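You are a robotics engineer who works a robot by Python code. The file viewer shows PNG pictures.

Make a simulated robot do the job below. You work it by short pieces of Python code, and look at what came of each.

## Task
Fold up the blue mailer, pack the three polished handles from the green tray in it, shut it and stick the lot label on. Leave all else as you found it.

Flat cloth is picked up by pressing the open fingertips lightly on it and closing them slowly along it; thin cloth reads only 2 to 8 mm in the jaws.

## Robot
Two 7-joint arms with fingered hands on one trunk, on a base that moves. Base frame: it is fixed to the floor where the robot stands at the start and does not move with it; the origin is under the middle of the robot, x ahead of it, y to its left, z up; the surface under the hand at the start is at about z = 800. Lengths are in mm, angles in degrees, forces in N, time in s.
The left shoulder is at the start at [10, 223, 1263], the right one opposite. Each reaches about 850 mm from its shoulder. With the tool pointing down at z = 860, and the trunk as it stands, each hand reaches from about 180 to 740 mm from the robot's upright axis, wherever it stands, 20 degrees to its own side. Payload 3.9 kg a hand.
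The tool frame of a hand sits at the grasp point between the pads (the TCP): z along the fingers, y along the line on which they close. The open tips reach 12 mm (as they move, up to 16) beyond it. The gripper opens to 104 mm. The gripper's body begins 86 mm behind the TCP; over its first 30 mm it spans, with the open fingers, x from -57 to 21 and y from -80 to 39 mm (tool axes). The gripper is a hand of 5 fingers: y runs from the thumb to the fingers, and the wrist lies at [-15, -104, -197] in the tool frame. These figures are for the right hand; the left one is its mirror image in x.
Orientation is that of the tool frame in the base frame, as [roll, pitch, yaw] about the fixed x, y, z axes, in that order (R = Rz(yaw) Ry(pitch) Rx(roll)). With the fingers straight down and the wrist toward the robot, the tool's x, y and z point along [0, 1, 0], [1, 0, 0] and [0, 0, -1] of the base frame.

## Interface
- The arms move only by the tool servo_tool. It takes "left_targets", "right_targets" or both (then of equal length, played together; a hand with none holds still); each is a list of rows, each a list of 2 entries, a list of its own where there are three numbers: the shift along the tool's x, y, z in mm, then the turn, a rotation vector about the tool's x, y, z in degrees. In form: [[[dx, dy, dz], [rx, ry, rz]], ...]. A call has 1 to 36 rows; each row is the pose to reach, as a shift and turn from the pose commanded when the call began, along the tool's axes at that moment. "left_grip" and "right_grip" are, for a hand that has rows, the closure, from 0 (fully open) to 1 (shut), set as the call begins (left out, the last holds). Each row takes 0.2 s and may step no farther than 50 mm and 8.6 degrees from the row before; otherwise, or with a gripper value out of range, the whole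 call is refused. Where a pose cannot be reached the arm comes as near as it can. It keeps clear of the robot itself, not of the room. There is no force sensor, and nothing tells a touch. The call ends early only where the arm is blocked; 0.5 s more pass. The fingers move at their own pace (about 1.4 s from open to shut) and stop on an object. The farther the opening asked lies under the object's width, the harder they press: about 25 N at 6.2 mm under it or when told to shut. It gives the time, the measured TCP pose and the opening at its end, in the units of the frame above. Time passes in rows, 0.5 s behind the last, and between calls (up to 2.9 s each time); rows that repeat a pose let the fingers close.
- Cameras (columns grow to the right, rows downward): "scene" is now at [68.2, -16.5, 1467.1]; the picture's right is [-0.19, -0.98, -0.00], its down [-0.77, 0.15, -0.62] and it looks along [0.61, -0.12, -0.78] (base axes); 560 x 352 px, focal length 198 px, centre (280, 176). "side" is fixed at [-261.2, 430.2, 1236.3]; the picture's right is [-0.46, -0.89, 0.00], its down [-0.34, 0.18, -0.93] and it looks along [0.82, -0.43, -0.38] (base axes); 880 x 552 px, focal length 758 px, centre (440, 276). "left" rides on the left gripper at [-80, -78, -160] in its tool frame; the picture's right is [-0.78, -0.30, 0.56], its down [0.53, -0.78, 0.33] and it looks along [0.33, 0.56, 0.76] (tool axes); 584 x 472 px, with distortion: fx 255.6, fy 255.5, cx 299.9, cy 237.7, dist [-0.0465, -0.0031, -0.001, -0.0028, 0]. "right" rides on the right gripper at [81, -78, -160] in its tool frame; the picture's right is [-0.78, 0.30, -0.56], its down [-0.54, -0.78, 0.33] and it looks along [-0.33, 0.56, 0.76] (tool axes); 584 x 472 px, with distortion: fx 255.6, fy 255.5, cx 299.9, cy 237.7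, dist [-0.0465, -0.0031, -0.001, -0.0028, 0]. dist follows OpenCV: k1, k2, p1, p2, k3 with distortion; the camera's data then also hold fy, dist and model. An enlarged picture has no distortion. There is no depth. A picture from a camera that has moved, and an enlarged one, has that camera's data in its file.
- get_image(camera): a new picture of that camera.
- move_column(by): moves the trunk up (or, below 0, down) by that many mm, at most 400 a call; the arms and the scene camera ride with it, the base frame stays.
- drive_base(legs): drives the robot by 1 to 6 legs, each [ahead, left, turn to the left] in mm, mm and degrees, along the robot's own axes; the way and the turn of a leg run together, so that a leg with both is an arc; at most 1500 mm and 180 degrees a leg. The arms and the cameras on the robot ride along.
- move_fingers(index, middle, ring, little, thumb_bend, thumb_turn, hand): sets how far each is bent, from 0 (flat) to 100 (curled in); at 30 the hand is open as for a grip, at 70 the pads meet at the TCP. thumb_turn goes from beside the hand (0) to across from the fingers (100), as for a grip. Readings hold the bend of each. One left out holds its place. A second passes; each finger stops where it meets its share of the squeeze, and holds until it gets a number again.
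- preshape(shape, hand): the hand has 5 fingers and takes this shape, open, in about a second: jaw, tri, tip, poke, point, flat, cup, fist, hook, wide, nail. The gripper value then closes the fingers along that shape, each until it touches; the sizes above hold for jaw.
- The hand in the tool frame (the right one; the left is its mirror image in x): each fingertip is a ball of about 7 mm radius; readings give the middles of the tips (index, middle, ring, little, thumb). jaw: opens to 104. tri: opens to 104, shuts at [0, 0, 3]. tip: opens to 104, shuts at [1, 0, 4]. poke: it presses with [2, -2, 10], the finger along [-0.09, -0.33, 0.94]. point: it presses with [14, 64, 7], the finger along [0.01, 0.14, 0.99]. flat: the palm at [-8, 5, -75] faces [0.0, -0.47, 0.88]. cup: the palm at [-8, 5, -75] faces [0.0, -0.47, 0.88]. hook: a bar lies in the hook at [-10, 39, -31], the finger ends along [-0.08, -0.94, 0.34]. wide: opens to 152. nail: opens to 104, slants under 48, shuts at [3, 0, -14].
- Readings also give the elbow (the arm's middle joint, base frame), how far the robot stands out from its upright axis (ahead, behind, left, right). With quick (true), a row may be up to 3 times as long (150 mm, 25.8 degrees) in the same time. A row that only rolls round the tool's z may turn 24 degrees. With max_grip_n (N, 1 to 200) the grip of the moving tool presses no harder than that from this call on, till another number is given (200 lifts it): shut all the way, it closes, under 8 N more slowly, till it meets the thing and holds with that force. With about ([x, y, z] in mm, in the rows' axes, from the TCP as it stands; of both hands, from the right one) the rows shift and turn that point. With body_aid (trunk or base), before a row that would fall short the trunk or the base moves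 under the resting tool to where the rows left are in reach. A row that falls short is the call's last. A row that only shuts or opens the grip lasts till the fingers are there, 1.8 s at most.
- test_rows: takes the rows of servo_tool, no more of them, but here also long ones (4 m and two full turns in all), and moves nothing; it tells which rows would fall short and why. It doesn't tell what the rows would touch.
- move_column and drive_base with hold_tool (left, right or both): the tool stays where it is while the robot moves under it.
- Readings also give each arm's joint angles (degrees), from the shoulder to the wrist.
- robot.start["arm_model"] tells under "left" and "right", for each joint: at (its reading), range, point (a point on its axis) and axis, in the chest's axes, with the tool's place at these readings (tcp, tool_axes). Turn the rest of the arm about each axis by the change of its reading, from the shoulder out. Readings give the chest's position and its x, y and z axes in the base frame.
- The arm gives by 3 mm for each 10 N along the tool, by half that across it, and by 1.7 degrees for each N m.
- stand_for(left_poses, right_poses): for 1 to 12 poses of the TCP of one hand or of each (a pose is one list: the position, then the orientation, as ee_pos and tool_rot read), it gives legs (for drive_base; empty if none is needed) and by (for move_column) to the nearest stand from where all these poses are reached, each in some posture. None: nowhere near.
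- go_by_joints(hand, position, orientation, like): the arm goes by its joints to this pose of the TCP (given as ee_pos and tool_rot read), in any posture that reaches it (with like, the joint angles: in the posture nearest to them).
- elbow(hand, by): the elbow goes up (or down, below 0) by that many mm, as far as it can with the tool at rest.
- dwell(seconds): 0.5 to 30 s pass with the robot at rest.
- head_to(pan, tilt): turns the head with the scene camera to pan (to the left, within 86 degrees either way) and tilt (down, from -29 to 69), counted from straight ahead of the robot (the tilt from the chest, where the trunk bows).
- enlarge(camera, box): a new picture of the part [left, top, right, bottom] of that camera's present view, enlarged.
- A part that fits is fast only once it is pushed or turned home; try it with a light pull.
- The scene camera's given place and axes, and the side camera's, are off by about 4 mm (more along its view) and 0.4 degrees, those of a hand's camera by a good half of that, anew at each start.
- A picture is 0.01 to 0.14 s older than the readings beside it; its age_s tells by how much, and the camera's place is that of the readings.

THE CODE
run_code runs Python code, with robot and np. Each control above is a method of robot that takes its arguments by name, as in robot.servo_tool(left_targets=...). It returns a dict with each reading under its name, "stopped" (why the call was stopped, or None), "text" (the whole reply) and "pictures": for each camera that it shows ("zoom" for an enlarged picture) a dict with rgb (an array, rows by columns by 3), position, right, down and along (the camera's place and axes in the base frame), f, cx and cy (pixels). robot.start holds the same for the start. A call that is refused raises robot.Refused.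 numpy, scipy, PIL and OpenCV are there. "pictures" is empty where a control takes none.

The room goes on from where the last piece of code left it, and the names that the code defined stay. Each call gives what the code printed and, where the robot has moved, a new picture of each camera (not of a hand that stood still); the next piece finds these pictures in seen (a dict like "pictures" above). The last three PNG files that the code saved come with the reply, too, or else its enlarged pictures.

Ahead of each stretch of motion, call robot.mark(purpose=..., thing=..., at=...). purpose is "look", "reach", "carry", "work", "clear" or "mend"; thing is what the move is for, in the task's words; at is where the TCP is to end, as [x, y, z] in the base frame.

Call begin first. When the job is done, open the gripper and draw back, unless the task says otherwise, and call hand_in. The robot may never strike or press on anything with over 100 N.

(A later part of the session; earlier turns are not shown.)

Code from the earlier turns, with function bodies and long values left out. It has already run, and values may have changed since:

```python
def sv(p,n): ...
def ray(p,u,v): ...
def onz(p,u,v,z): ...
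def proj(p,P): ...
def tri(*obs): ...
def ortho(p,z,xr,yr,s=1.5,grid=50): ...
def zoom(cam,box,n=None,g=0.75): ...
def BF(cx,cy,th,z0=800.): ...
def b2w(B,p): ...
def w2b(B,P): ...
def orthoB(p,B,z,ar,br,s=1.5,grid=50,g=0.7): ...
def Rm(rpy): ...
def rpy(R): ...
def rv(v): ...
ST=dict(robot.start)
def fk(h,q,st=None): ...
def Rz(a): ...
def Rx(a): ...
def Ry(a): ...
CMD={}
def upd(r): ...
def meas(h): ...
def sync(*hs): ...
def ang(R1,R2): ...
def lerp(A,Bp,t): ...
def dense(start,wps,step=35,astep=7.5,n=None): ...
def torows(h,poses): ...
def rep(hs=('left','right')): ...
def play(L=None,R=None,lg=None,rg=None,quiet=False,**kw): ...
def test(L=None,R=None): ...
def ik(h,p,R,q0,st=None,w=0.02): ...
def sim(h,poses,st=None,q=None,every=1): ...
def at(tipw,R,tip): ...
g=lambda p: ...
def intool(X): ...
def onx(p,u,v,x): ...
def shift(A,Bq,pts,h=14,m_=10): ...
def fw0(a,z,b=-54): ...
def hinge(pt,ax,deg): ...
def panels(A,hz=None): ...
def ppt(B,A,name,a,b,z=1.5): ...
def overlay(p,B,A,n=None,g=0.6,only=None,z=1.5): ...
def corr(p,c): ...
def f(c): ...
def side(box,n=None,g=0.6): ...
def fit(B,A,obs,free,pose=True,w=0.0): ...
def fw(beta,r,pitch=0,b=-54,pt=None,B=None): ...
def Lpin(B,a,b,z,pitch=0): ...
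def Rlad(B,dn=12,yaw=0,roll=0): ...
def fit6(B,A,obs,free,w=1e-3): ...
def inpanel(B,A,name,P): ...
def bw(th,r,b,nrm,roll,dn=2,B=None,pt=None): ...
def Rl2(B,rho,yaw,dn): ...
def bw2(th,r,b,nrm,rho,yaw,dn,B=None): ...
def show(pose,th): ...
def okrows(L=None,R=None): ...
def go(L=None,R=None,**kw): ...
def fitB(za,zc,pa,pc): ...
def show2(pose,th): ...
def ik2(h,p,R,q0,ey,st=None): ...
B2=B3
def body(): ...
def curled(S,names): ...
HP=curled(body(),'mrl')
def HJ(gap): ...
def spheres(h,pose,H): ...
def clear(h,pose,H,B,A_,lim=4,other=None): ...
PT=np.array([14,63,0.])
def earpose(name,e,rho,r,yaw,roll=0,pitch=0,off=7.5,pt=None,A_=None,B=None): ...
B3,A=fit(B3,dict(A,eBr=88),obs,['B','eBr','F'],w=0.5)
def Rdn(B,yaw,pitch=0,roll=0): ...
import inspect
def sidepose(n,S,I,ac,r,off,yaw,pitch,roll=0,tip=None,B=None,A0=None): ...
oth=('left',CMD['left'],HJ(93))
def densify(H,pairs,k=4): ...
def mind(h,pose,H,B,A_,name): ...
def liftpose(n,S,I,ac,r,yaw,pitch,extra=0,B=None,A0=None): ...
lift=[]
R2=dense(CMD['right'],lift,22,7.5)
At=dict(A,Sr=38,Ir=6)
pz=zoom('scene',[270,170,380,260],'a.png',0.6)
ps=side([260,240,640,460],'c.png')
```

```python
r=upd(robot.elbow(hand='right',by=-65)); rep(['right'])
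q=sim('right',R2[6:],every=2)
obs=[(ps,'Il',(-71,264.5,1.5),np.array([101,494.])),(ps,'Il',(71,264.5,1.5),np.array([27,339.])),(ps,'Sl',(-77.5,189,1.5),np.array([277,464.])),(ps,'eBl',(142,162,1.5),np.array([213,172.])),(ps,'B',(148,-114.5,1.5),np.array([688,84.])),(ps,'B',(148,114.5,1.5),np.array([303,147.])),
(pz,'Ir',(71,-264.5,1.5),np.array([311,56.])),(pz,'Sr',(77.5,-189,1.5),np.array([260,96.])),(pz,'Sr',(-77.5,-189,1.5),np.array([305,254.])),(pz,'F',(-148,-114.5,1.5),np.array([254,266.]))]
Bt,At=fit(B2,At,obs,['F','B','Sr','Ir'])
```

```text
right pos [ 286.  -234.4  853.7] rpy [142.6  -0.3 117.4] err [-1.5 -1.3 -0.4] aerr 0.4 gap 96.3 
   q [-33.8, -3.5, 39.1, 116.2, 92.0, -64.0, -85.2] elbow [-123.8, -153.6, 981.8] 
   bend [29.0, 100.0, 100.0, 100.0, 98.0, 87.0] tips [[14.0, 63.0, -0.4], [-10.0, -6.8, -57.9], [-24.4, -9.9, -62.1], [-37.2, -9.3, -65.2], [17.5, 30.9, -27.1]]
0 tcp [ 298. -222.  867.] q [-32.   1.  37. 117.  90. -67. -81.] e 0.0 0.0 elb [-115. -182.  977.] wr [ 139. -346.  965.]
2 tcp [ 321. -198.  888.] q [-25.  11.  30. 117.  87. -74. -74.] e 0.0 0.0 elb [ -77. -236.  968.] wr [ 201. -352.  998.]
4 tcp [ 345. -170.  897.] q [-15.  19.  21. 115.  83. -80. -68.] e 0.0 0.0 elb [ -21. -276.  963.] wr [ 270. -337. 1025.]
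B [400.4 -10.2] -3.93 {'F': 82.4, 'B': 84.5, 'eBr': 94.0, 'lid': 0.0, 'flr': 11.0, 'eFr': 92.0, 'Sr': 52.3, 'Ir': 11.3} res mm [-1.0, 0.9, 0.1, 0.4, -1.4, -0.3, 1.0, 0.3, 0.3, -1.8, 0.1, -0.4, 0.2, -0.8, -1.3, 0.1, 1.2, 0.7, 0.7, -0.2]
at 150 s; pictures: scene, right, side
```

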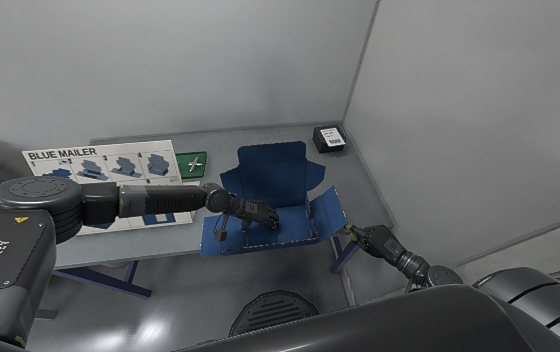

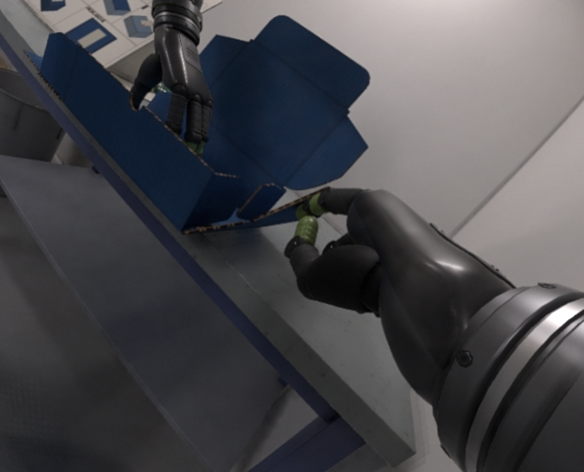

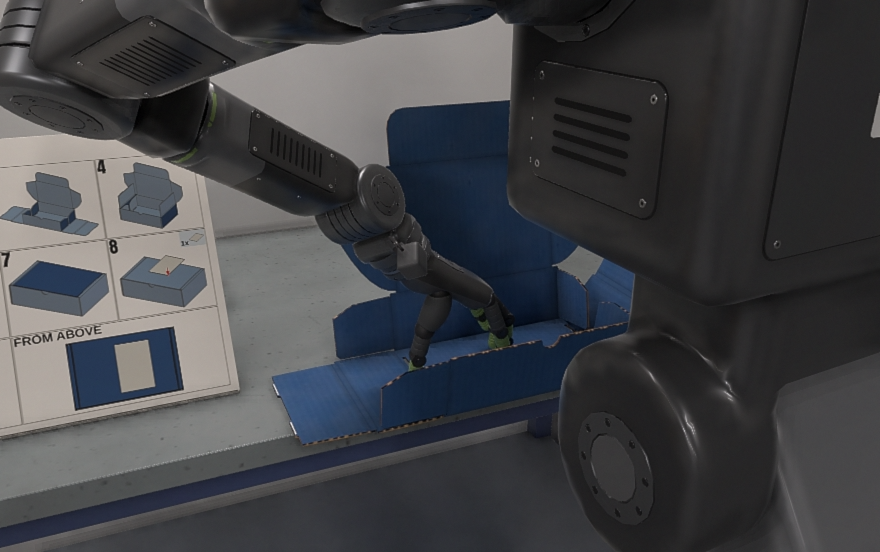

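```python
B2=BF(400,-10,-4.1); A.update(F=83,B=83)
tipw=meas('right')[0]+meas('right')[1]@PT
print(w2b(B2,tipw).round(1),inpanel(B2,dict(A,Sr=52,Ir=11),'Ir',tipw).round(1))
lift=[]
for s in [(64,13,-58,42,42,35),(76,18,-55,44,54,32),(88,32,-52,45,68,27)]:
    p,A_,off,w=liftpose('r',*s); lift.append(p); print(s,off,w,w2b(B2,p[0]+p[1]@PT).round(0),clear('right',p,HP,B2,A_,5,oth))
R2=dense(CMD['right'],lift,22,7.5)
q=sim('right',R2,every=2)
robot.mark(purpose='work',thing='right side wall of the blue mailer',at=R2[-1][0].tolist())
r=go(R=R2); rep(['left'])
At=dict(A,Sr=88,Ir=32)
pz=zoom('scene',[270,165,380,255],'a.png',0.6); overlay(pz,B2,At,'a.png')
ps=side([260,220,640,460],'c.png'); overlay(ps,B2,At,'c.png')
```

```text
[ -62.2 -194.1   92. ] [ -62.2 -233.9  -10.5]
(64, 13, -58, 42, 42, 35) 7.5 iT [ -58. -171.  112.] [(0, 'iT', 'Ir')]
(76, 18, -55, 44, 54, 32) 7.5 iT [ -55. -142.  123.] [(0, 'iT', 'Ir')]
(88, 32, -52, 45, 68, 27) 7.5 iT [ -52. -105.  124.] [(0, 'iT', 'Ir')]
0 tcp [ 294. -225.  867.] q [-32.   1.  37. 117.  91. -67. -81.] e 0.0 0.0 elb [-118. -182.  979.] wr [ 135. -348.  966.]
2 tcp [ 307. -205.  885.] q [-28.  10.  33. 118.  89. -73. -75.] e 0.0 0.0 elb [ -93. -229.  973.] wr [ 182. -355.  994.]
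4 tcp [ 321. -180.  893.] q [-21.  17.  25. 117.  87. -79. -71.] e 0.0 0.0 elb [ -54. -266.  969.] wr [ 234. -347. 1015.]
5 tcp [ 329. -167.  896.] q [-17.  20.  21. 116.  85. -82. -70.] e 0.0 0.0 elb [ -30. -281.  967.] wr [ 262. -338. 1024.]
right pos [ 328.2 -168.9  895.7] rpy [ 1.530e+02 -1.000e-01  1.541e+02] err [-0.3 -1.8  0. ] aerr 0.2 gap 0.2 
   q [-20.2, 26.4, 17.5, 116.5, 89.6, -74.6, -69.0] elbow [-36.5, -316.9, 984.5] 
   bend [28.0, 100.0, 100.0, 100.0, 98.0, 87.0] tips [[14.0, 63.0, -0.4], [-10.0, -6.8, -57.9], [-24.4, -9.9, -62.1], [-37.2, -9.3, -65.2], [17.5, 30.9, -27.1]]
left pos [399.1  55.9 813.9] rpy [179.   -0.3  -5.4] err [-1.5 -0.6  6.4] aerr 1.0 gap 93.2 
   q [74.9, 24.7, -116.7, 91.0, 103.6, -25.1, -45.0] elbow [335.4, 402.3, 1173.7] 
   bend [33.0, 34.0, 33.0, 34.0, 35.0, 98.0] tips [[-5.6, 55.0, 3.7], [11.2, 54.3, 3.5], [26.8, 55.2, -0.4], [42.4, 52.8, -16.9], [0.1, -55.9, 1.5]]
at 151 s; pictures: scene, right, side, a.png, c.png
```

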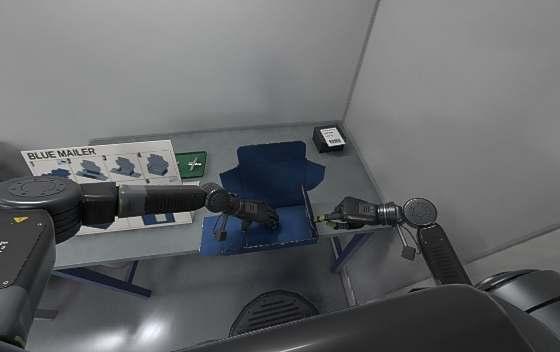

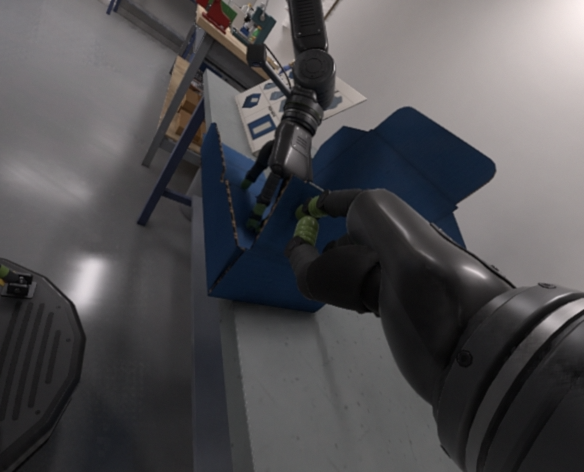

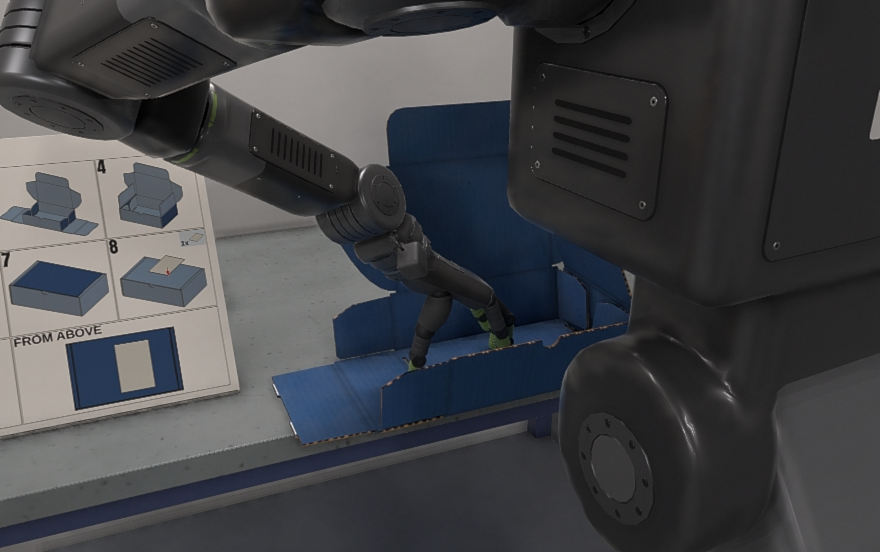

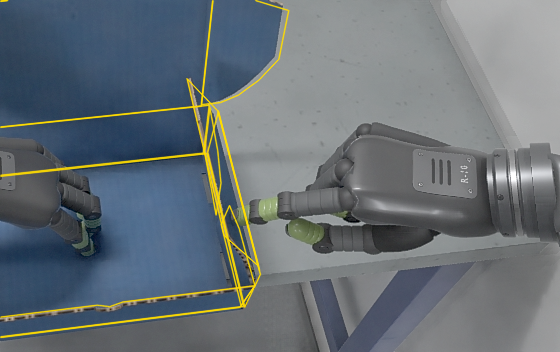

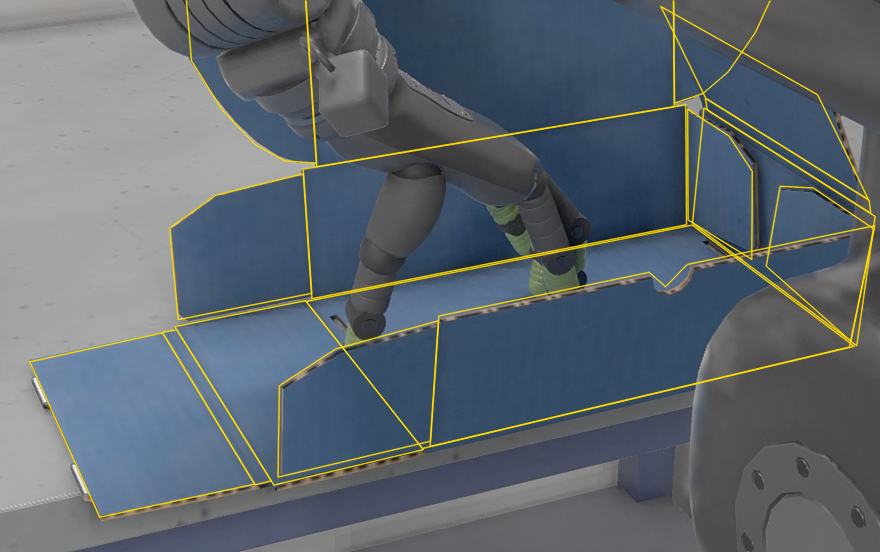

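```python
robot.mark(purpose='work',thing='right inner wall of the blue mailer',at=b2w(B2,[-42,-97,42]).tolist())
r=upd(robot.preshape(shape='jaw',hand='right')); rep(['right'])
def rollrows(n,B,A0,ac=-46,gap=56):
    out=[]
    for S,I,r_,yaw,pitch,g in [(89,36,45,71,26,88),(90,44,45,74,25,72),(90,55,45,78,24,gap),(90,70,45,82,21,gap),(90,85,46,86,18,gap),(90,100,47,88,14,gap),(90,112,50,90,10,gap),(90,124,54,90,6,gap),(90,136,60,90,0,gap)]:
        p,A_=sidepose(n,S,I,ac,r_,7.5,yaw,pitch,tip=(6,g/2+7.5,4),B=B,A0=A0); out.append((p,A_,g))
    return out
RR=rollrows('r',B2,A)
for p,A_,g in RR: print(A_['Ir'],w2b(B2,p[0]).round(0),'thumb',w2b(B2,p[0]+p[1]@np.array([0,-g/2-7.5,2.5])).round(0),clear('right',p,HJ(g),B2,A_,4,oth))
R3=[p for p,_,_ in RR]
q=sim('right',R3,every=2); test(R=R3)
```

```text
right pos [ 327.6 -168.7  896.2] rpy [ 1.529e+02 -1.000e-01  1.538e+02] err [-0.9 -1.6  0.5] aerr 0.2 gap 90.8 
   q [-20.3, 26.2, 17.6, 116.5, 89.7, -74.6, -69.2] elbow [-37.6, -313.8, 985.2] 
   bend [32.0, 36.0, 33.0, 41.0, 35.0, 97.0] tips [[7.8, 57.9, 2.9], [-11.2, 51.7, 4.0], [-27.5, 55.2, 1.7], [-42.8, 46.3, -14.3], [0.8, -56.3, 2.5]]
36 [ -56. -147.  104.] thumb [ -71. -189.   79.] [(0, 'iT', 'Ir')]
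44 [ -52. -132.  105.] thumb [ -62. -169.   84.] [(0, 'iT', 'Ir'), (3, 'mT', 'Ir')]
55 [ -47. -118.  103.] thumb [ -54. -149.   86.] [(0, 'iT', 'Ir'), (2, 'mT', 'Ir')]
70 [ -45. -110.   95.] thumb [ -49. -142.   80.] [(0, 'iT', 'Ir'), (1, 'mT', 'Ir')]
85 [ -42. -103.   85.] thumb [ -45. -136.   72.] [(0, 'iT', 'Ir'), (0, 'mT', 'Ir')]
100 [ -41. -100.   75.] thumb [ -42. -134.   64.] [(0, 'iT', 'Ir'), (0, 'mT', 'Ir'), (3, 'rT', 'Ir')]
112 [-40. -97.  65.] thumb [ -40. -132.   57.] [(0, 'iT', 'Ir'), (0, 'mT', 'Ir'), (3, 'rT', 'Ir'), (3, 'tT', 'Sr')]
124 [-40. -97.  55.] thumb [ -40. -132.   49.] [(0, 'iT', 'Ir'), (0, 'mT', 'Ir'), (3, 'rT', 'Ir'), (3, 'tT', 'Sr')]
136 [-40. -98.  44.] thumb [ -40. -133.   41.] [(0, 'iT', 'Ir'), (0, 'mT', 'Ir'), (3, 'rT', 'Ir'), (4, 'tI', 'Sr')]
0 tcp [ 334. -152.  904.] q [-17.  27.  14. 117.  88. -76. -66.] e 0.0 0.0 elb [ -21. -319.  981.] wr [ 277. -324. 1035.]
2 tcp [ 344. -124.  903.] q [-10.  28.   6. 115.  85. -79. -65.] e 0.0 0.0 elb [  15. -322.  976.] wr [ 310. -297. 1041.]
4 tcp [ 350. -110.  885.] q [ -2.  29.  -2. 112.  81. -83. -65.] e 0.0 0.0 elb [  51. -324.  976.] wr [ 343. -271. 1041.]
6 tcp [ 353. -104.  865.] q [  2.  29.  -9. 110.  74. -85. -64.] e 0.0 0.0 elb [  74. -324.  977.] wr [ 358. -242. 1042.]
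8 tcp [ 353. -105.  844.] q [  5.  29. -15. 111.  63. -87. -59.] e 0.0 0.0 elb [  86. -320.  977.] wr [ 361. -210. 1041.]
every row is in reach
right fingertips at the last pose, as now bent (base frame): [[352.0, -49.0, 840.0], [368.0, -47.0, 840.0], [385.0, -48.0, 844.0], [400.0, -51.0, 863.0], [349.0, -165.0, 843.0]]
at 153 s; pictures: scene, right, side
```

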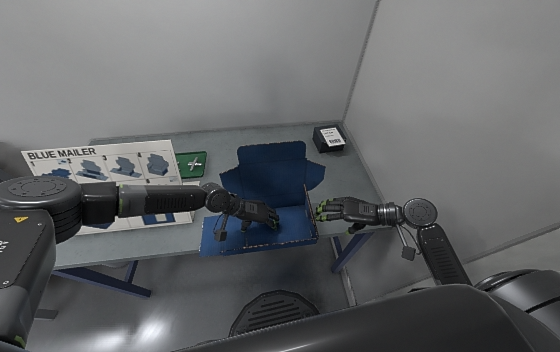

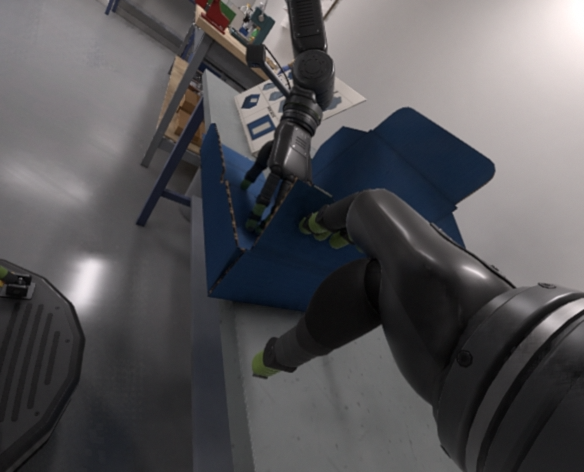

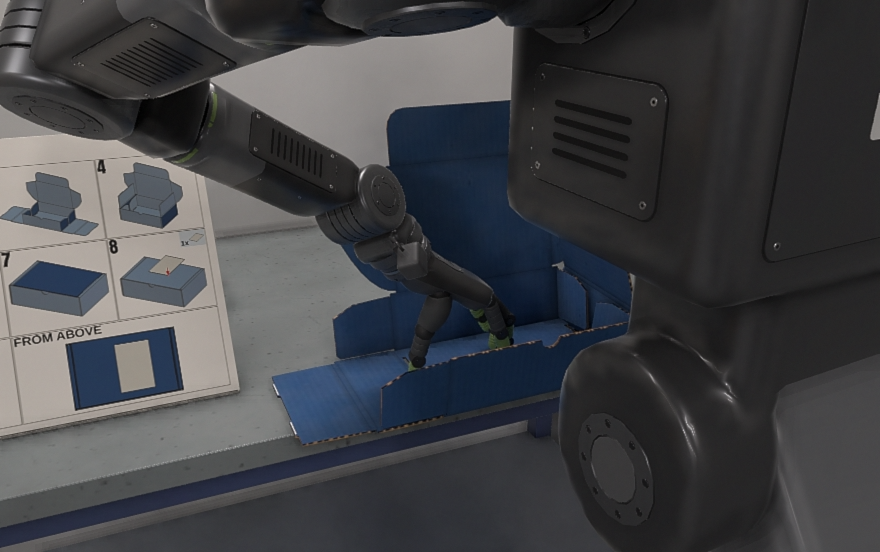

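```python
r=go(R=R3[:7],rg=0.46); rep(['left'])
At=dict(A,Sr=90,Ir=112)
pz=zoom('scene',[265,165,355,255],'a.png',0.6); overlay(pz,B2,At,'a.png',only=['base','Sr','Ir','Tr','F'])
ps=side([440,230,640,400],'c.png')
pl=zoom('left',[170,10,390,230],'b.png',0.55)
```

```text
right pos [ 354.  -104.5  866.8] rpy [169.8   0.4 175.8] err [ 0.9 -0.2  1.4] aerr 0.5 gap 56.4 
   q [2.0, 30.9, -9.5, 111.3, 74.5, -84.0, -63.2] elbow [73.8, -326.7, 981.7] 
   bend [49.0, 49.0, 48.0, 48.0, 49.0, 100.0] tips [[5.8, 35.0, 3.4], [-10.9, 35.2, 3.2], [-28.1, 35.5, 0.0], [-43.2, 37.9, -11.7], [0.0, -35.9, 3.0]]
left pos [400.6  56.4 814.4] rpy [179.   -0.3  -5.4] err [ 0.  -0.1  6.9] aerr 1.0 gap 92.7 
   q [74.9, 24.7, -116.7, 91.0, 103.6, -25.2, -45.0] elbow [337.5, 406.1, 1174.5] 
   bend [33.0, 33.0, 33.0, 34.0, 36.0, 98.0] tips [[-5.6, 55.0, 3.7], [10.8, 55.1, 3.8], [26.8, 55.2, -0.4], [42.4, 52.8, -16.9], [0.4, -56.0, 2.2]]
at 156 s; pictures: scene, right, side, a.png, c.png, b.png
```

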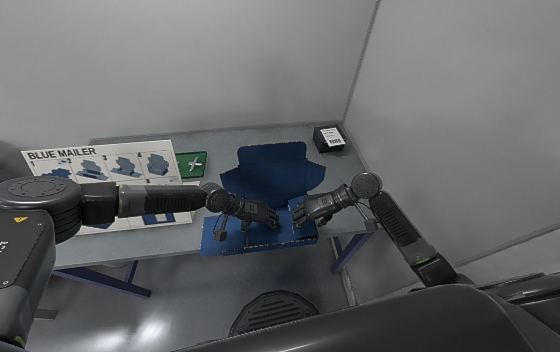

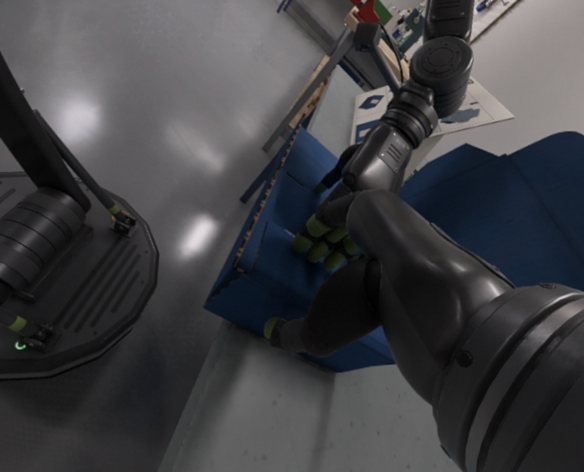

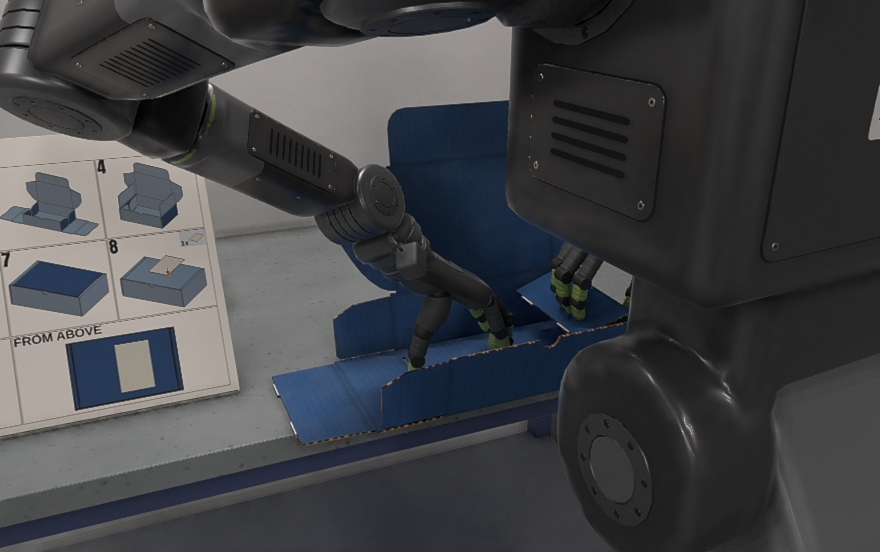

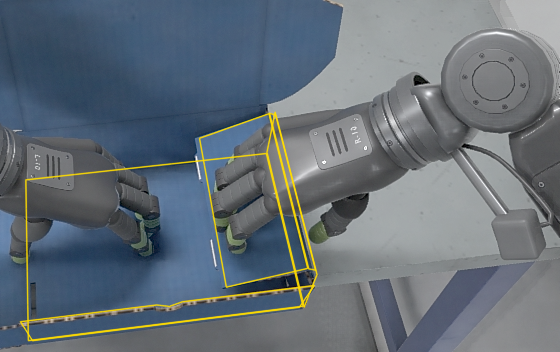

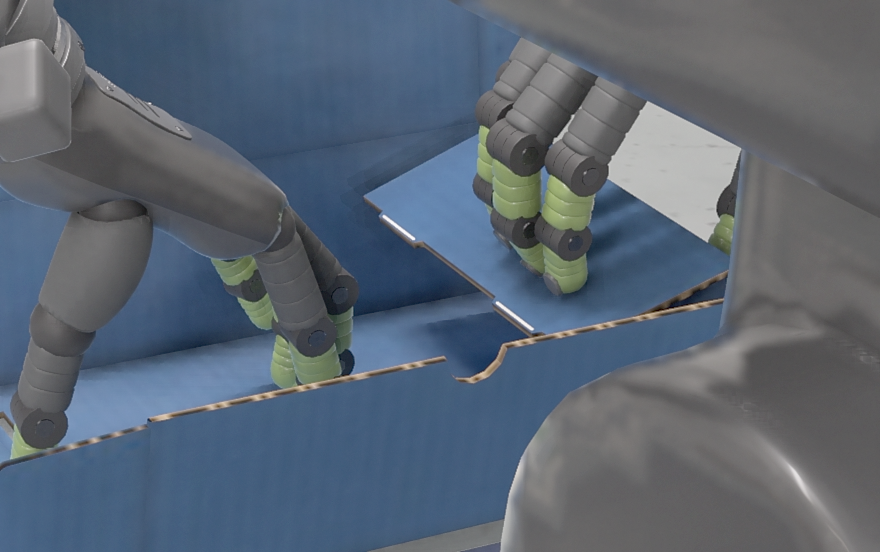

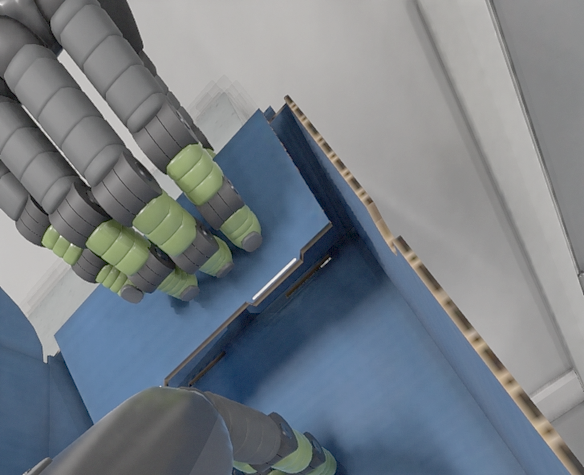

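```python
p8,_=sidepose('r',90,131,-46,57,7.5,90,2,tip=(6,35.5,4))
r=go(R=[R3[7],p8],quiet=True)
Rp=Rdn(B2,90,0)
R4=[(b2w(B2,[-40,b,z]),Rp) for b,z in[(-103,38),(-109,31),(-114,27),(-114.3,26),(-114.3,26)]]
print(w2b(B2,p8[0]))
robot.mark(purpose='work',thing='right inner wall of the blue mailer, tabs into slots',at=R4[-1][0].tolist())
r=go(R=R4,rg=1.0,max_grip_n=20); rep(['left'])
At=dict(A,Sr=90,Ir=180)
pz=zoom('scene',[265,165,355,255],'a.png',0.6)
ps=side([480,240,640,360],'c.png')
pl=zoom('left',[200,30,370,200],'b.png',0.5)
```

```text
[-40.         -97.41104416  48.99414877]
right pos [ 352.7 -114.8  836. ] rpy [177.9   1.  176.1] err [ 0.8  6.3 10. ] aerr 2.3 gap 51.3 
   q [2.8, 31.9, -14.3, 110.0, 66.6, -82.9, -62.1] elbow [79.3, -331.5, 982.0] 
   bend [42.0, 43.0, 46.0, 56.0, 60.0, 100.0] tips [[5.5, 43.1, 3.7], [-11.4, 42.0, 2.3], [-27.4, 38.9, -0.6], [-42.2, 27.6, -11.5], [-0.4, -20.7, 3.2]]
left pos [400.2  56.7 814.5] rpy [179.   -0.4  -5.4] err [-0.4  0.2  7. ] aerr 1.1 gap 95.7 
   q [74.9, 24.5, -116.7, 90.8, 103.5, -25.1, -44.8] elbow [338.1, 402.4, 1172.8] 
   bend [33.0, 33.0, 33.0, 34.0, 33.0, 98.0] tips [[-5.6, 55.0, 3.7], [10.6, 56.1, 3.9], [26.8, 55.2, -0.4], [42.4, 52.8, -16.9], [0.7, -56.0, 3.2]]
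at 159 s; pictures: scene, right, side, a.png, c.png, b.png
```

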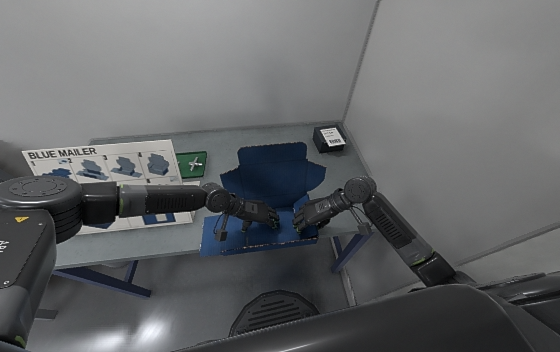

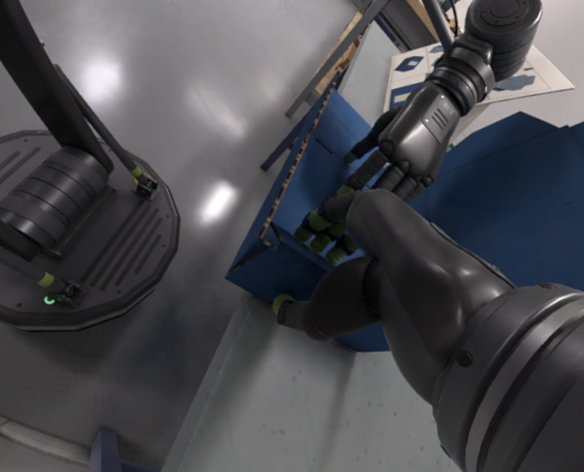

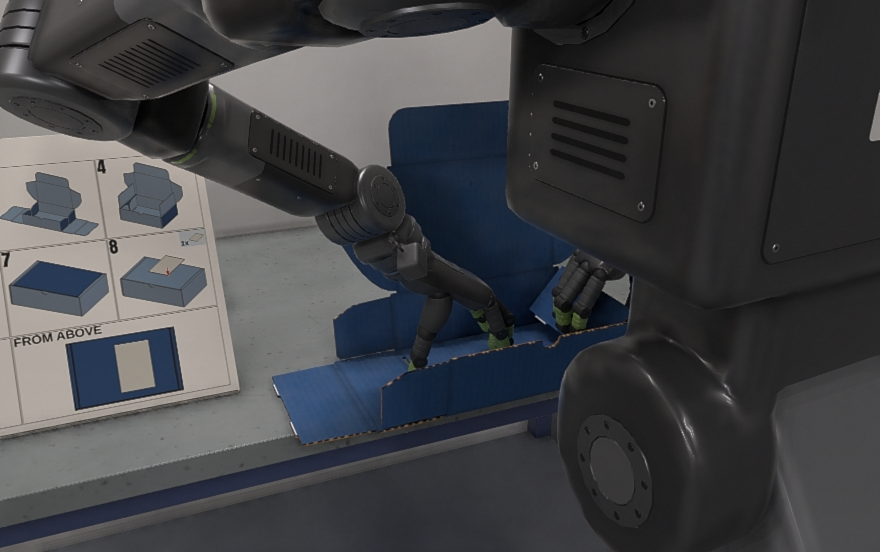

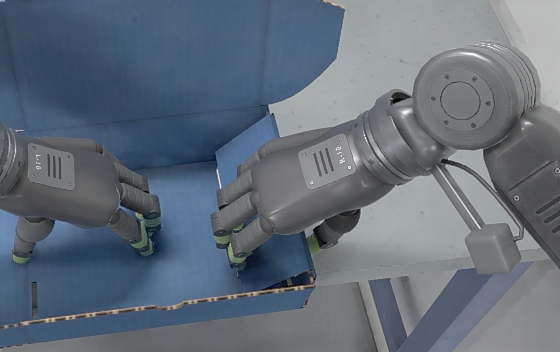

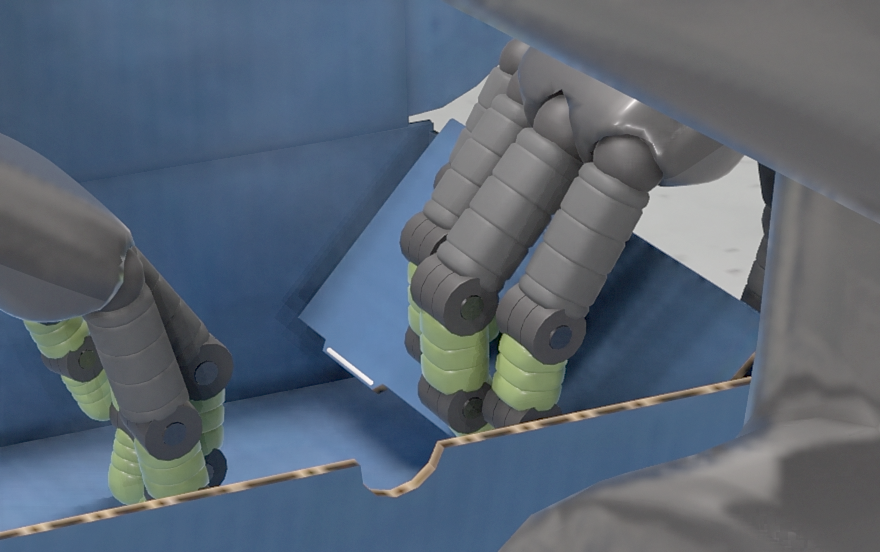

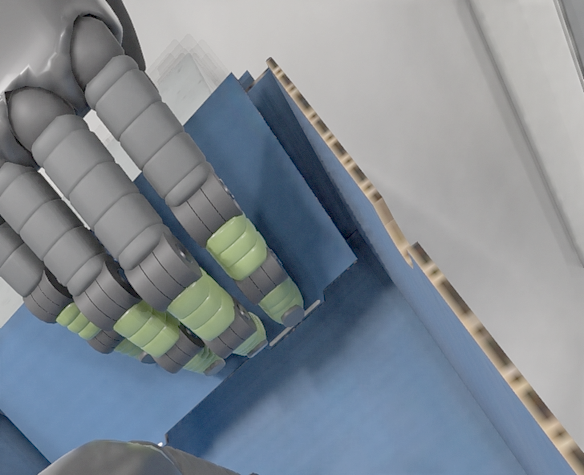

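```python
pz2=zoom('right',[215,190,335,310],'a.png',0.45)
pz=zoom('scene',[290,212,330,250],'b.png',0.5)
pl2=zoom('left',[245,35,325,115],'c.png',0.45)
```

```text
at 159 s; pictures: a.png, b.png, c.png
```

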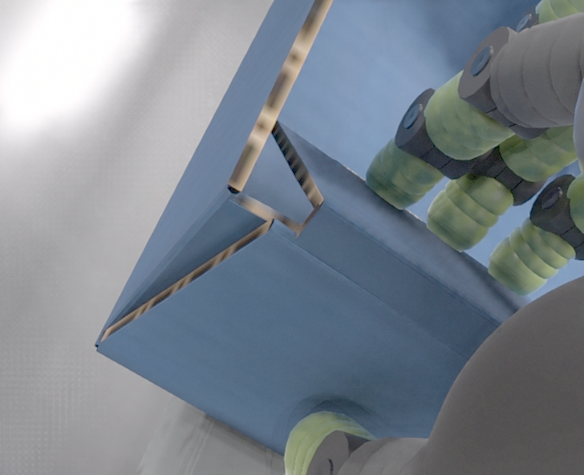

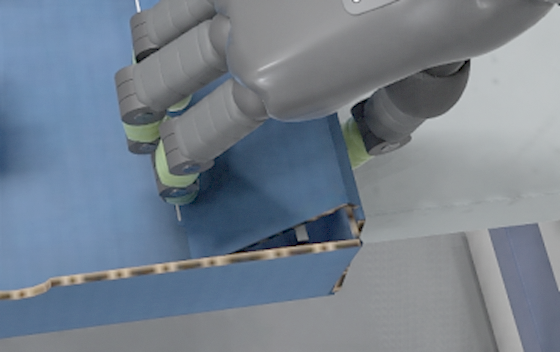

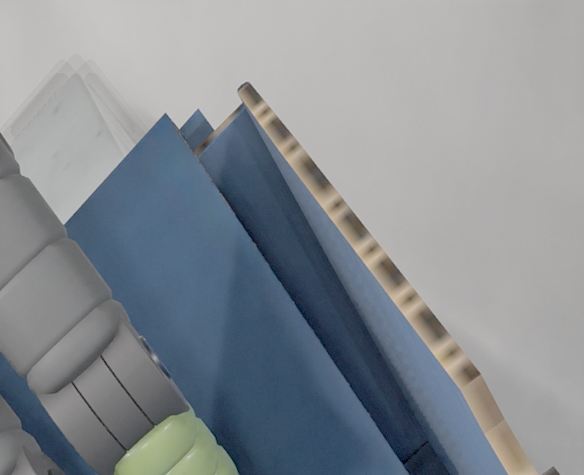

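```python
src=inspect.getsource(panels).replace("g_('I'+n)/2); T3","g_('I'+n)/2+g_('D'+n)); T3").replace("(s,0,0),g_('I'+n)/2)\n","(s,0,0),g_('I'+n)/2-g_('D'+n))\n")
exec(src); print(src.count("'D'"))
obs=[(pz2,'Sr',(-77.5,-189,0),np.array([273,222.])),(pz2,'Tr',(-74,-189,0),np.array([298,237.])),(pz2,'Tr',(-74,-196.5,0),np.array([324,204.])),(pz2,'Ir',(-71,-264.5,0),np.array([278,121.])),(pz2,'Sr',(-77.5,-118,0),np.array([98,349.])),(pz2,'F',(-148,-114.5,1.5),np.array([234,189.])),
(pl2,'F',(-148,-114.5,1.5),np.array([243,87.])),(pl2,'Ir',(-73.5,-196.5,0),np.array([166,113.])),(pl,'Ir',(-71,-264.5,0),np.array([357,260.])),(ps,'Ir',(71,-264.5,0),np.array([300,316.])),(ps,'Ir',(73.5,-196.5,0),np.array([450,120.])),(ps,'B',(148,-114.5,1.5),np.array([430,122.]))]
Bt,At=fit(B2,dict(A,Sr=90,Ir=135,Dr=-10),obs,['F','B','Sr','Ir','Dr'])
overlay(pz2,Bt,At,'a.png',g=0.45,only=['Sr','Tr','Ir','F','eFr'],z=0)
p,R=meas('right')
for t in ST['right_fingertips']: print(w2b(Bt,p+R@t).round(1),inpanel(Bt,At,'Ir',p+R@t).round(1))
overlay(ps,Bt,At,'b.png',only=['Sr','Tr','Ir','B','eBr'],z=0)
pl3=zoom('left',[255,100,325,170],'c.png',0.45)
```

```text
2
B [397.7  -8.8] -5.19 {'F': 84.1, 'B': 80.5, 'eBr': 94.0, 'lid': 0.0, 'flr': 11.0, 'eFr': 92.0, 'Sr': 90.8, 'Ir': 139.0, 'Dr': -26.2} res mm [0.1, 1.4, 0.2, 0.2, 1.1, -0.9, 0.8, 0.0, -1.5, 0.8, 1.7, -1.3, 0.3, -0.6, 0.7, -0.3, 0.2, -0.5, 0.7, 0.2, -0.9, -0.8, 0.1, -0.4]
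[-41.7 -66.5  33.8] [ -41.7 -259.9   -3.5]
[-24.8 -67.3  35.4] [ -24.8 -258.1   -4. ]
[ -8.7 -70.1  38.5] [  -8.7 -253.9   -3.8]
[  6.1 -81.5  49.2] [   6.1 -238.4   -2. ]
[ -34.3 -130.2   32.1] [ -34.3 -220.2   46.3]
at 159 s; pictures: a.png, b.png, c.png
```

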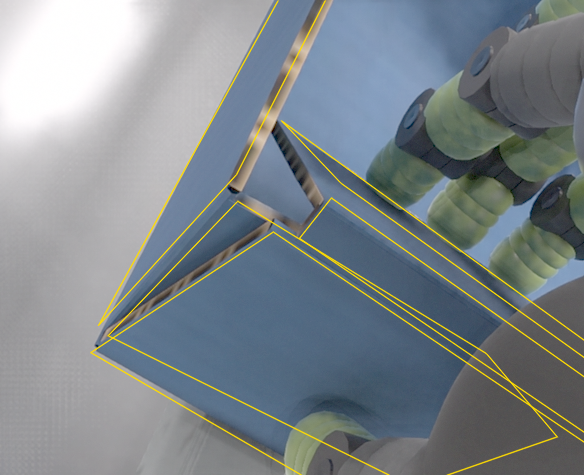

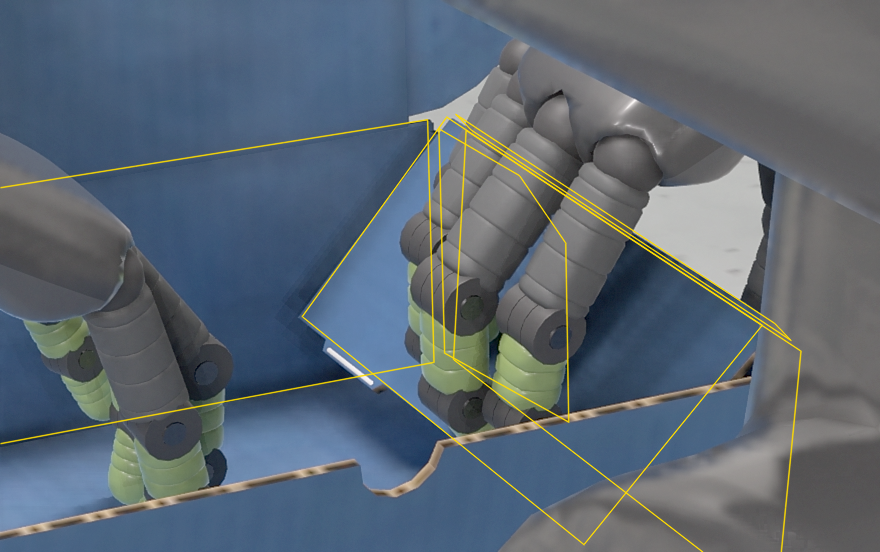

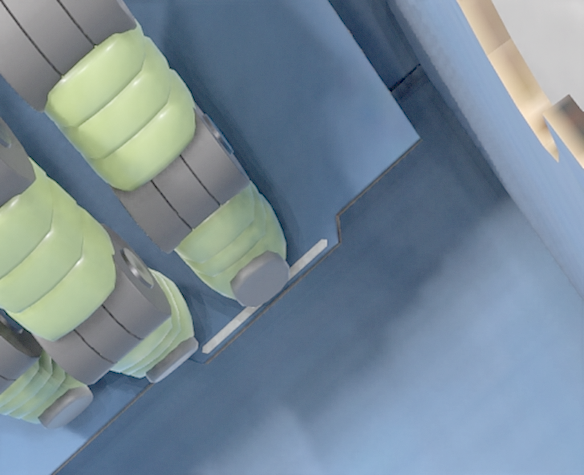

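```python
B2=Bt; A=dict(At); A.update(Sr=90.5)
PTL=PT*np.array([-1,1,1])
othR=('right',meas('right'),HJ(51))
def lear(name,spec,rho=54,B=None,A_=None):
    return [earpose(name,e,rho,r,-yaw,-roll,pt=PTL,B=B,A_=A_) for e,r,yaw,roll in spec]
sB=[(-14,44,60,0),(20,42,62,0),(50,42,62,0),(80,38,62,-4),(105,30,58,-8),(125,22,54,-10),(141,16,50,-10)]
sF=[(-14,46,48,0),(20,46,52,0),(50,46,60,-2),(80,44,72,-6),(105,39,84,-9),(125,34,94,-11),(141,29,100,-12)]
EB=lear('eBl',sB)
for p,A_ in EB: print(A_['eBl'],w2b(B2,p[0]+p[1]@PTL).round(0),w2b(B2,p[0]).round(0),clear('left',p,HP,B2,A_,5,othR))
EF=lear('eFl',sF,A_=dict(A,eBl=90))
for p,A_ in EF: print(A_['eFl'],w2b(B2,p[0]+p[1]@PTL).round(0),w2b(B2,p[0]).round(0),clear('left',p,HP,B2,A_,5,othR))
P0=(b2w(B2,[-4,70,60]),Rdn(B2,-88)); P1=(b2w(B2,[10,150,100]),Rdn(B2,-72)); P2=at(b2w(B2,[45,190,92]),Rdn(B2,-62),PTL)
L1=dense(CMD['left'],[P0,P1,P2],40,8)
for p in L1: print(w2b(B2,p[0]).round(0),clear('left',p,HJ(95),B2,A,6,othR))
sim('left',L1+[p for p,_ in EB],every=3)
def boardclear(h,pose,H):
    n,C,r=spheres(h,pose,H); 
    Q=np.array([[467+ (150)*t,291+u,800+255*t] for t in np.linspace(0,1,30) for u in np.arange(0,300,10)])
    D=np.linalg.norm(C[:,None]-Q[None],axis=2)-r[:,None]; i=np.unravel_index(D.argmin(),D.shape); return round(D.min()),n[i[0]]
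print([boardclear('left',p,HP) for p,_ in EB],boardclear('left',P2,HJ(95)))
```

```text
-14 [106. 165.  42.] [ 87. 226.  42.] [(-5, 'iD', 'eBl'), (0, 'iT', 'eBl')]
20 [ 74. 169.  45.] [ 57. 231.  45.] [(-3, 'iD', 'eBl'), (0, 'iT', 'eBl')]
50 [ 49. 157.  49.] [ 32. 219.  49.] [(-1, 'iD', 'eBl'), (0, 'iT', 'eBl')]
80 [ 32. 133.  48.] [ 15. 196.  49.] [(0, 'iT', 'eBl'), (1, 'iD', 'eBl')]
105 [ 28. 110.  41.] [  6. 171.  43.] [(0, 'iT', 'eBl'), (2, 'iD', 'eBl')]
125 [31. 91. 32.] [  5. 151.  35.] [(0, 'iT', 'eBl'), (4, 'iD', 'eBl')]
141 [38. 79. 25.] [  8. 136.  27.] [(0, 'iT', 'eBl'), (5, 'iD', 'eBl')]
-14 [-104.  165.   46.] [-135.  221.   46.] [(-1, 'iD', 'eFl'), (0, 'iT', 'eFl')]
20 [-72. 169.  49.] [-100.  227.   49.] [(0, 'iD', 'eFl'), (0, 'iT', 'eFl')]
50 [-46. 157.  52.] [-66. 218.  52.] [(0, 'iT', 'eFl'), (1, 'iD', 'eFl')]
80 [-30. 133.  51.] [-36. 198.  53.] [(0, 'iT', 'eFl'), (2, 'iD', 'eFl')]
105 [-26. 110.  47.] [-19. 174.  49.] [(0, 'iT', 'eFl'), (2, 'iD', 'eFl')]
125 [-30.  91.  41.] [-12. 153.  44.] [(0, 'iT', 'eFl'), (1, 'iD', 'eFl')]
141 [-38.  79.  35.] [-14. 138.  38.] [(0, 'iT', 'eFl'), (1, 'iD', 'eFl')]
[-4. 68. 43.] []
[-1. 86. 68.] []
[  4. 117.  84.] []
[ 10. 148.  99.] []
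[ 16. 183.  97.] []
[ 22. 217.  95.] []
[ 28. 252.  92.] []
0 tcp [400.  60. 843.] q [  80.   25. -118.   95.  102.  -26.  -38.] e 0.0 0.0 elb [ 341.  407. 1200.] wr [ 422.  163. 1040.]
3 tcp [421. 138. 899.] q [  91.   39. -123.  107.   92.  -22.  -16.] e 0.0 0.0 elb [ 308.  478. 1256.] wr [ 413.  243. 1096.]
6 tcp [448. 240. 892.] q [  89.   53. -122.  104.  101.  -24.  -30.] e 0.0 0.0 elb [ 252.  537. 1248.] wr [ 422.  342. 1089.]
9 tcp [449. 206. 849.] q [  84.   46. -123.  100.   93.  -19.  -21.] e 0.0 0.0 elb [ 280.  508. 1225.] wr [ 422.  308. 1047.]
12 tcp [416. 141. 835.] q [ 60.  43. -99. 112.  30. -42.  29.] e 0.0 0.0 elb [ 260.  493. 1133.] wr [ 346.  220. 1031.]
13 tcp [418. 126. 827.] q [ 57.  40. -97. 111.  25. -46.  34.] e 0.0 0.0 elb [ 264.  478. 1116.] wr [ 343.  200. 1024.]
[(30, 'pc0'), (45, 'lT'), (64, 'lT'), (95, 'lT'), (121, 'lD'), (138, 'lD'), (149, 'lD')] (70, 'pa0')
at 159 s; pictures: none, as the robot has not moved
```

```python
robot.mark(purpose='reach',thing='left back ear of the blue mailer',at=EB[0][0][0].tolist())
r=go(L=L1,quiet=True)
r=upd(robot.preshape(shape='point',hand='left')); rep()
ps=side([260,220,640,460],'c.png'); overlay(ps,B2,A,'c.png')
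pz=zoom('scene',[190,170,340,265],'a.png',0.6); overlay(pz,B2,A,'a.png')
```

```text
left pos [445.3 241.9 894.6] rpy [ 1.798e+02 -1.000e-01  2.310e+01] err [-2.9  2.1  2.6] aerr 0.4 gap 0.0 
   q [91.9, 53.7, -125.2, 105.4, 102.2, -22.2, -30.2] elbow [251.8, 536.9, 1259.0] 
   bend [26.0, 97.0, 97.0, 95.0, 98.0, 62.0] tips [[-15.0, 65.6, -2.3], [10.2, -8.4, -53.2], [24.7, -9.6, -59.6], [38.3, -10.8, -60.1], [-18.1, 31.7, -27.5]]
right pos [ 352.9 -117.   834.4] rpy [178.6   0.3 175.9] err [1.  4.1 8.4] aerr 1.4 gap 50.5 
   q [2.7, 31.5, -14.0, 109.7, 65.9, -83.6, -62.0] elbow [78.5, -330.1, 982.1] 
   bend [42.0, 42.0, 44.0, 47.0, 63.0, 100.0] tips [[5.7, 44.1, 3.6], [-10.3, 44.2, 3.2], [-28.1, 41.8, -0.1], [-42.9, 39.9, -11.7], [0.3, -16.3, 1.4]]
at 163 s; pictures: scene, right, left, side, c.png, a.png
```

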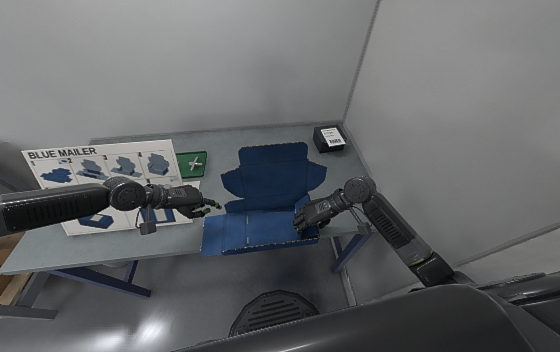

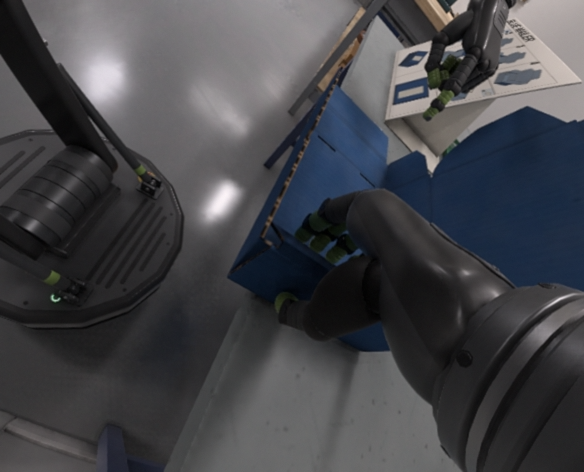

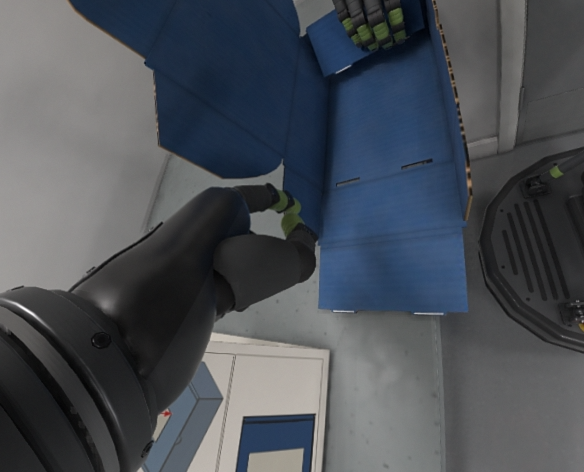

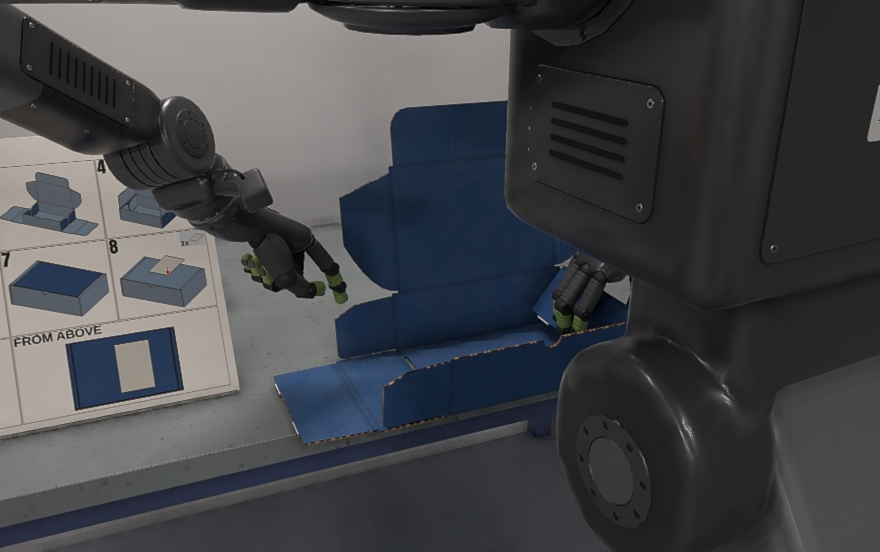

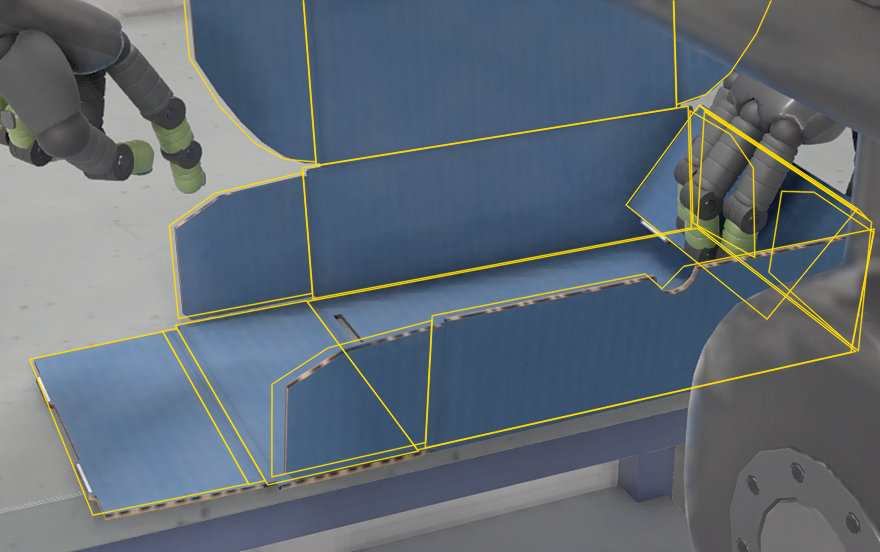

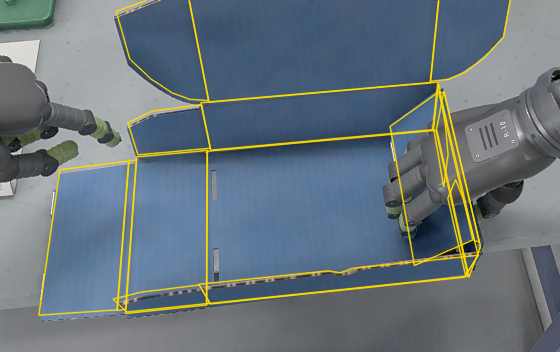

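```python
pl=zoom('left',[280,0,400,100],'a.png',0.45)
pl4=zoom('left',[260,120,490,330],'b.png',0.55)
obs=[(ps,'Il',(-71,264.5,1.5),np.array([105,516.])),(ps,'Il',(71,264.5,1.5),np.array([34,359.])),(ps,'Sl',(-77.5,189,1.5),np.array([281,486.])),(ps,'eBl',(142,162,1.5),np.array([219,195.])),(ps,'B',(148,-114.5,1.5),np.array([691,107.])),(ps,'B',(148,114.5,1.5),np.array([309,171.])),
(ps,'eFl',(-129,187,1.5),np.array([289,386.])),(ps,'F',(-148,114.5,1.5),np.array([445,319.])),(ps,'Ir',(71,-264.5,0),np.array([627,206.]))]
Bt,At=fit(B2,A,obs,['F','B','Ir'])
overlay(pl4,Bt,At,'b.png',g=0.55)
pr=zoom('right',[215,190,335,310],'c.png',0.45)
```

```text
B [400.4 -12.1] -3.9 {'F': 81.0, 'B': 85.7, 'eBr': 94.0, 'lid': 0.0, 'flr': 11.0, 'eFr': 92.0, 'Sr': 90.5, 'Ir': 143.1, 'Dr': -26.2} res mm [0.2, 0.2, -0.1, 1.3, -0.8, -0.9, 0.9, 0.8, -0.1, -1.0, -0.2, -0.4, -1.1, 0.6, 0.5, -0.3, 0.6, -0.8]
at 163 s; pictures: a.png, b.png, c.png
```

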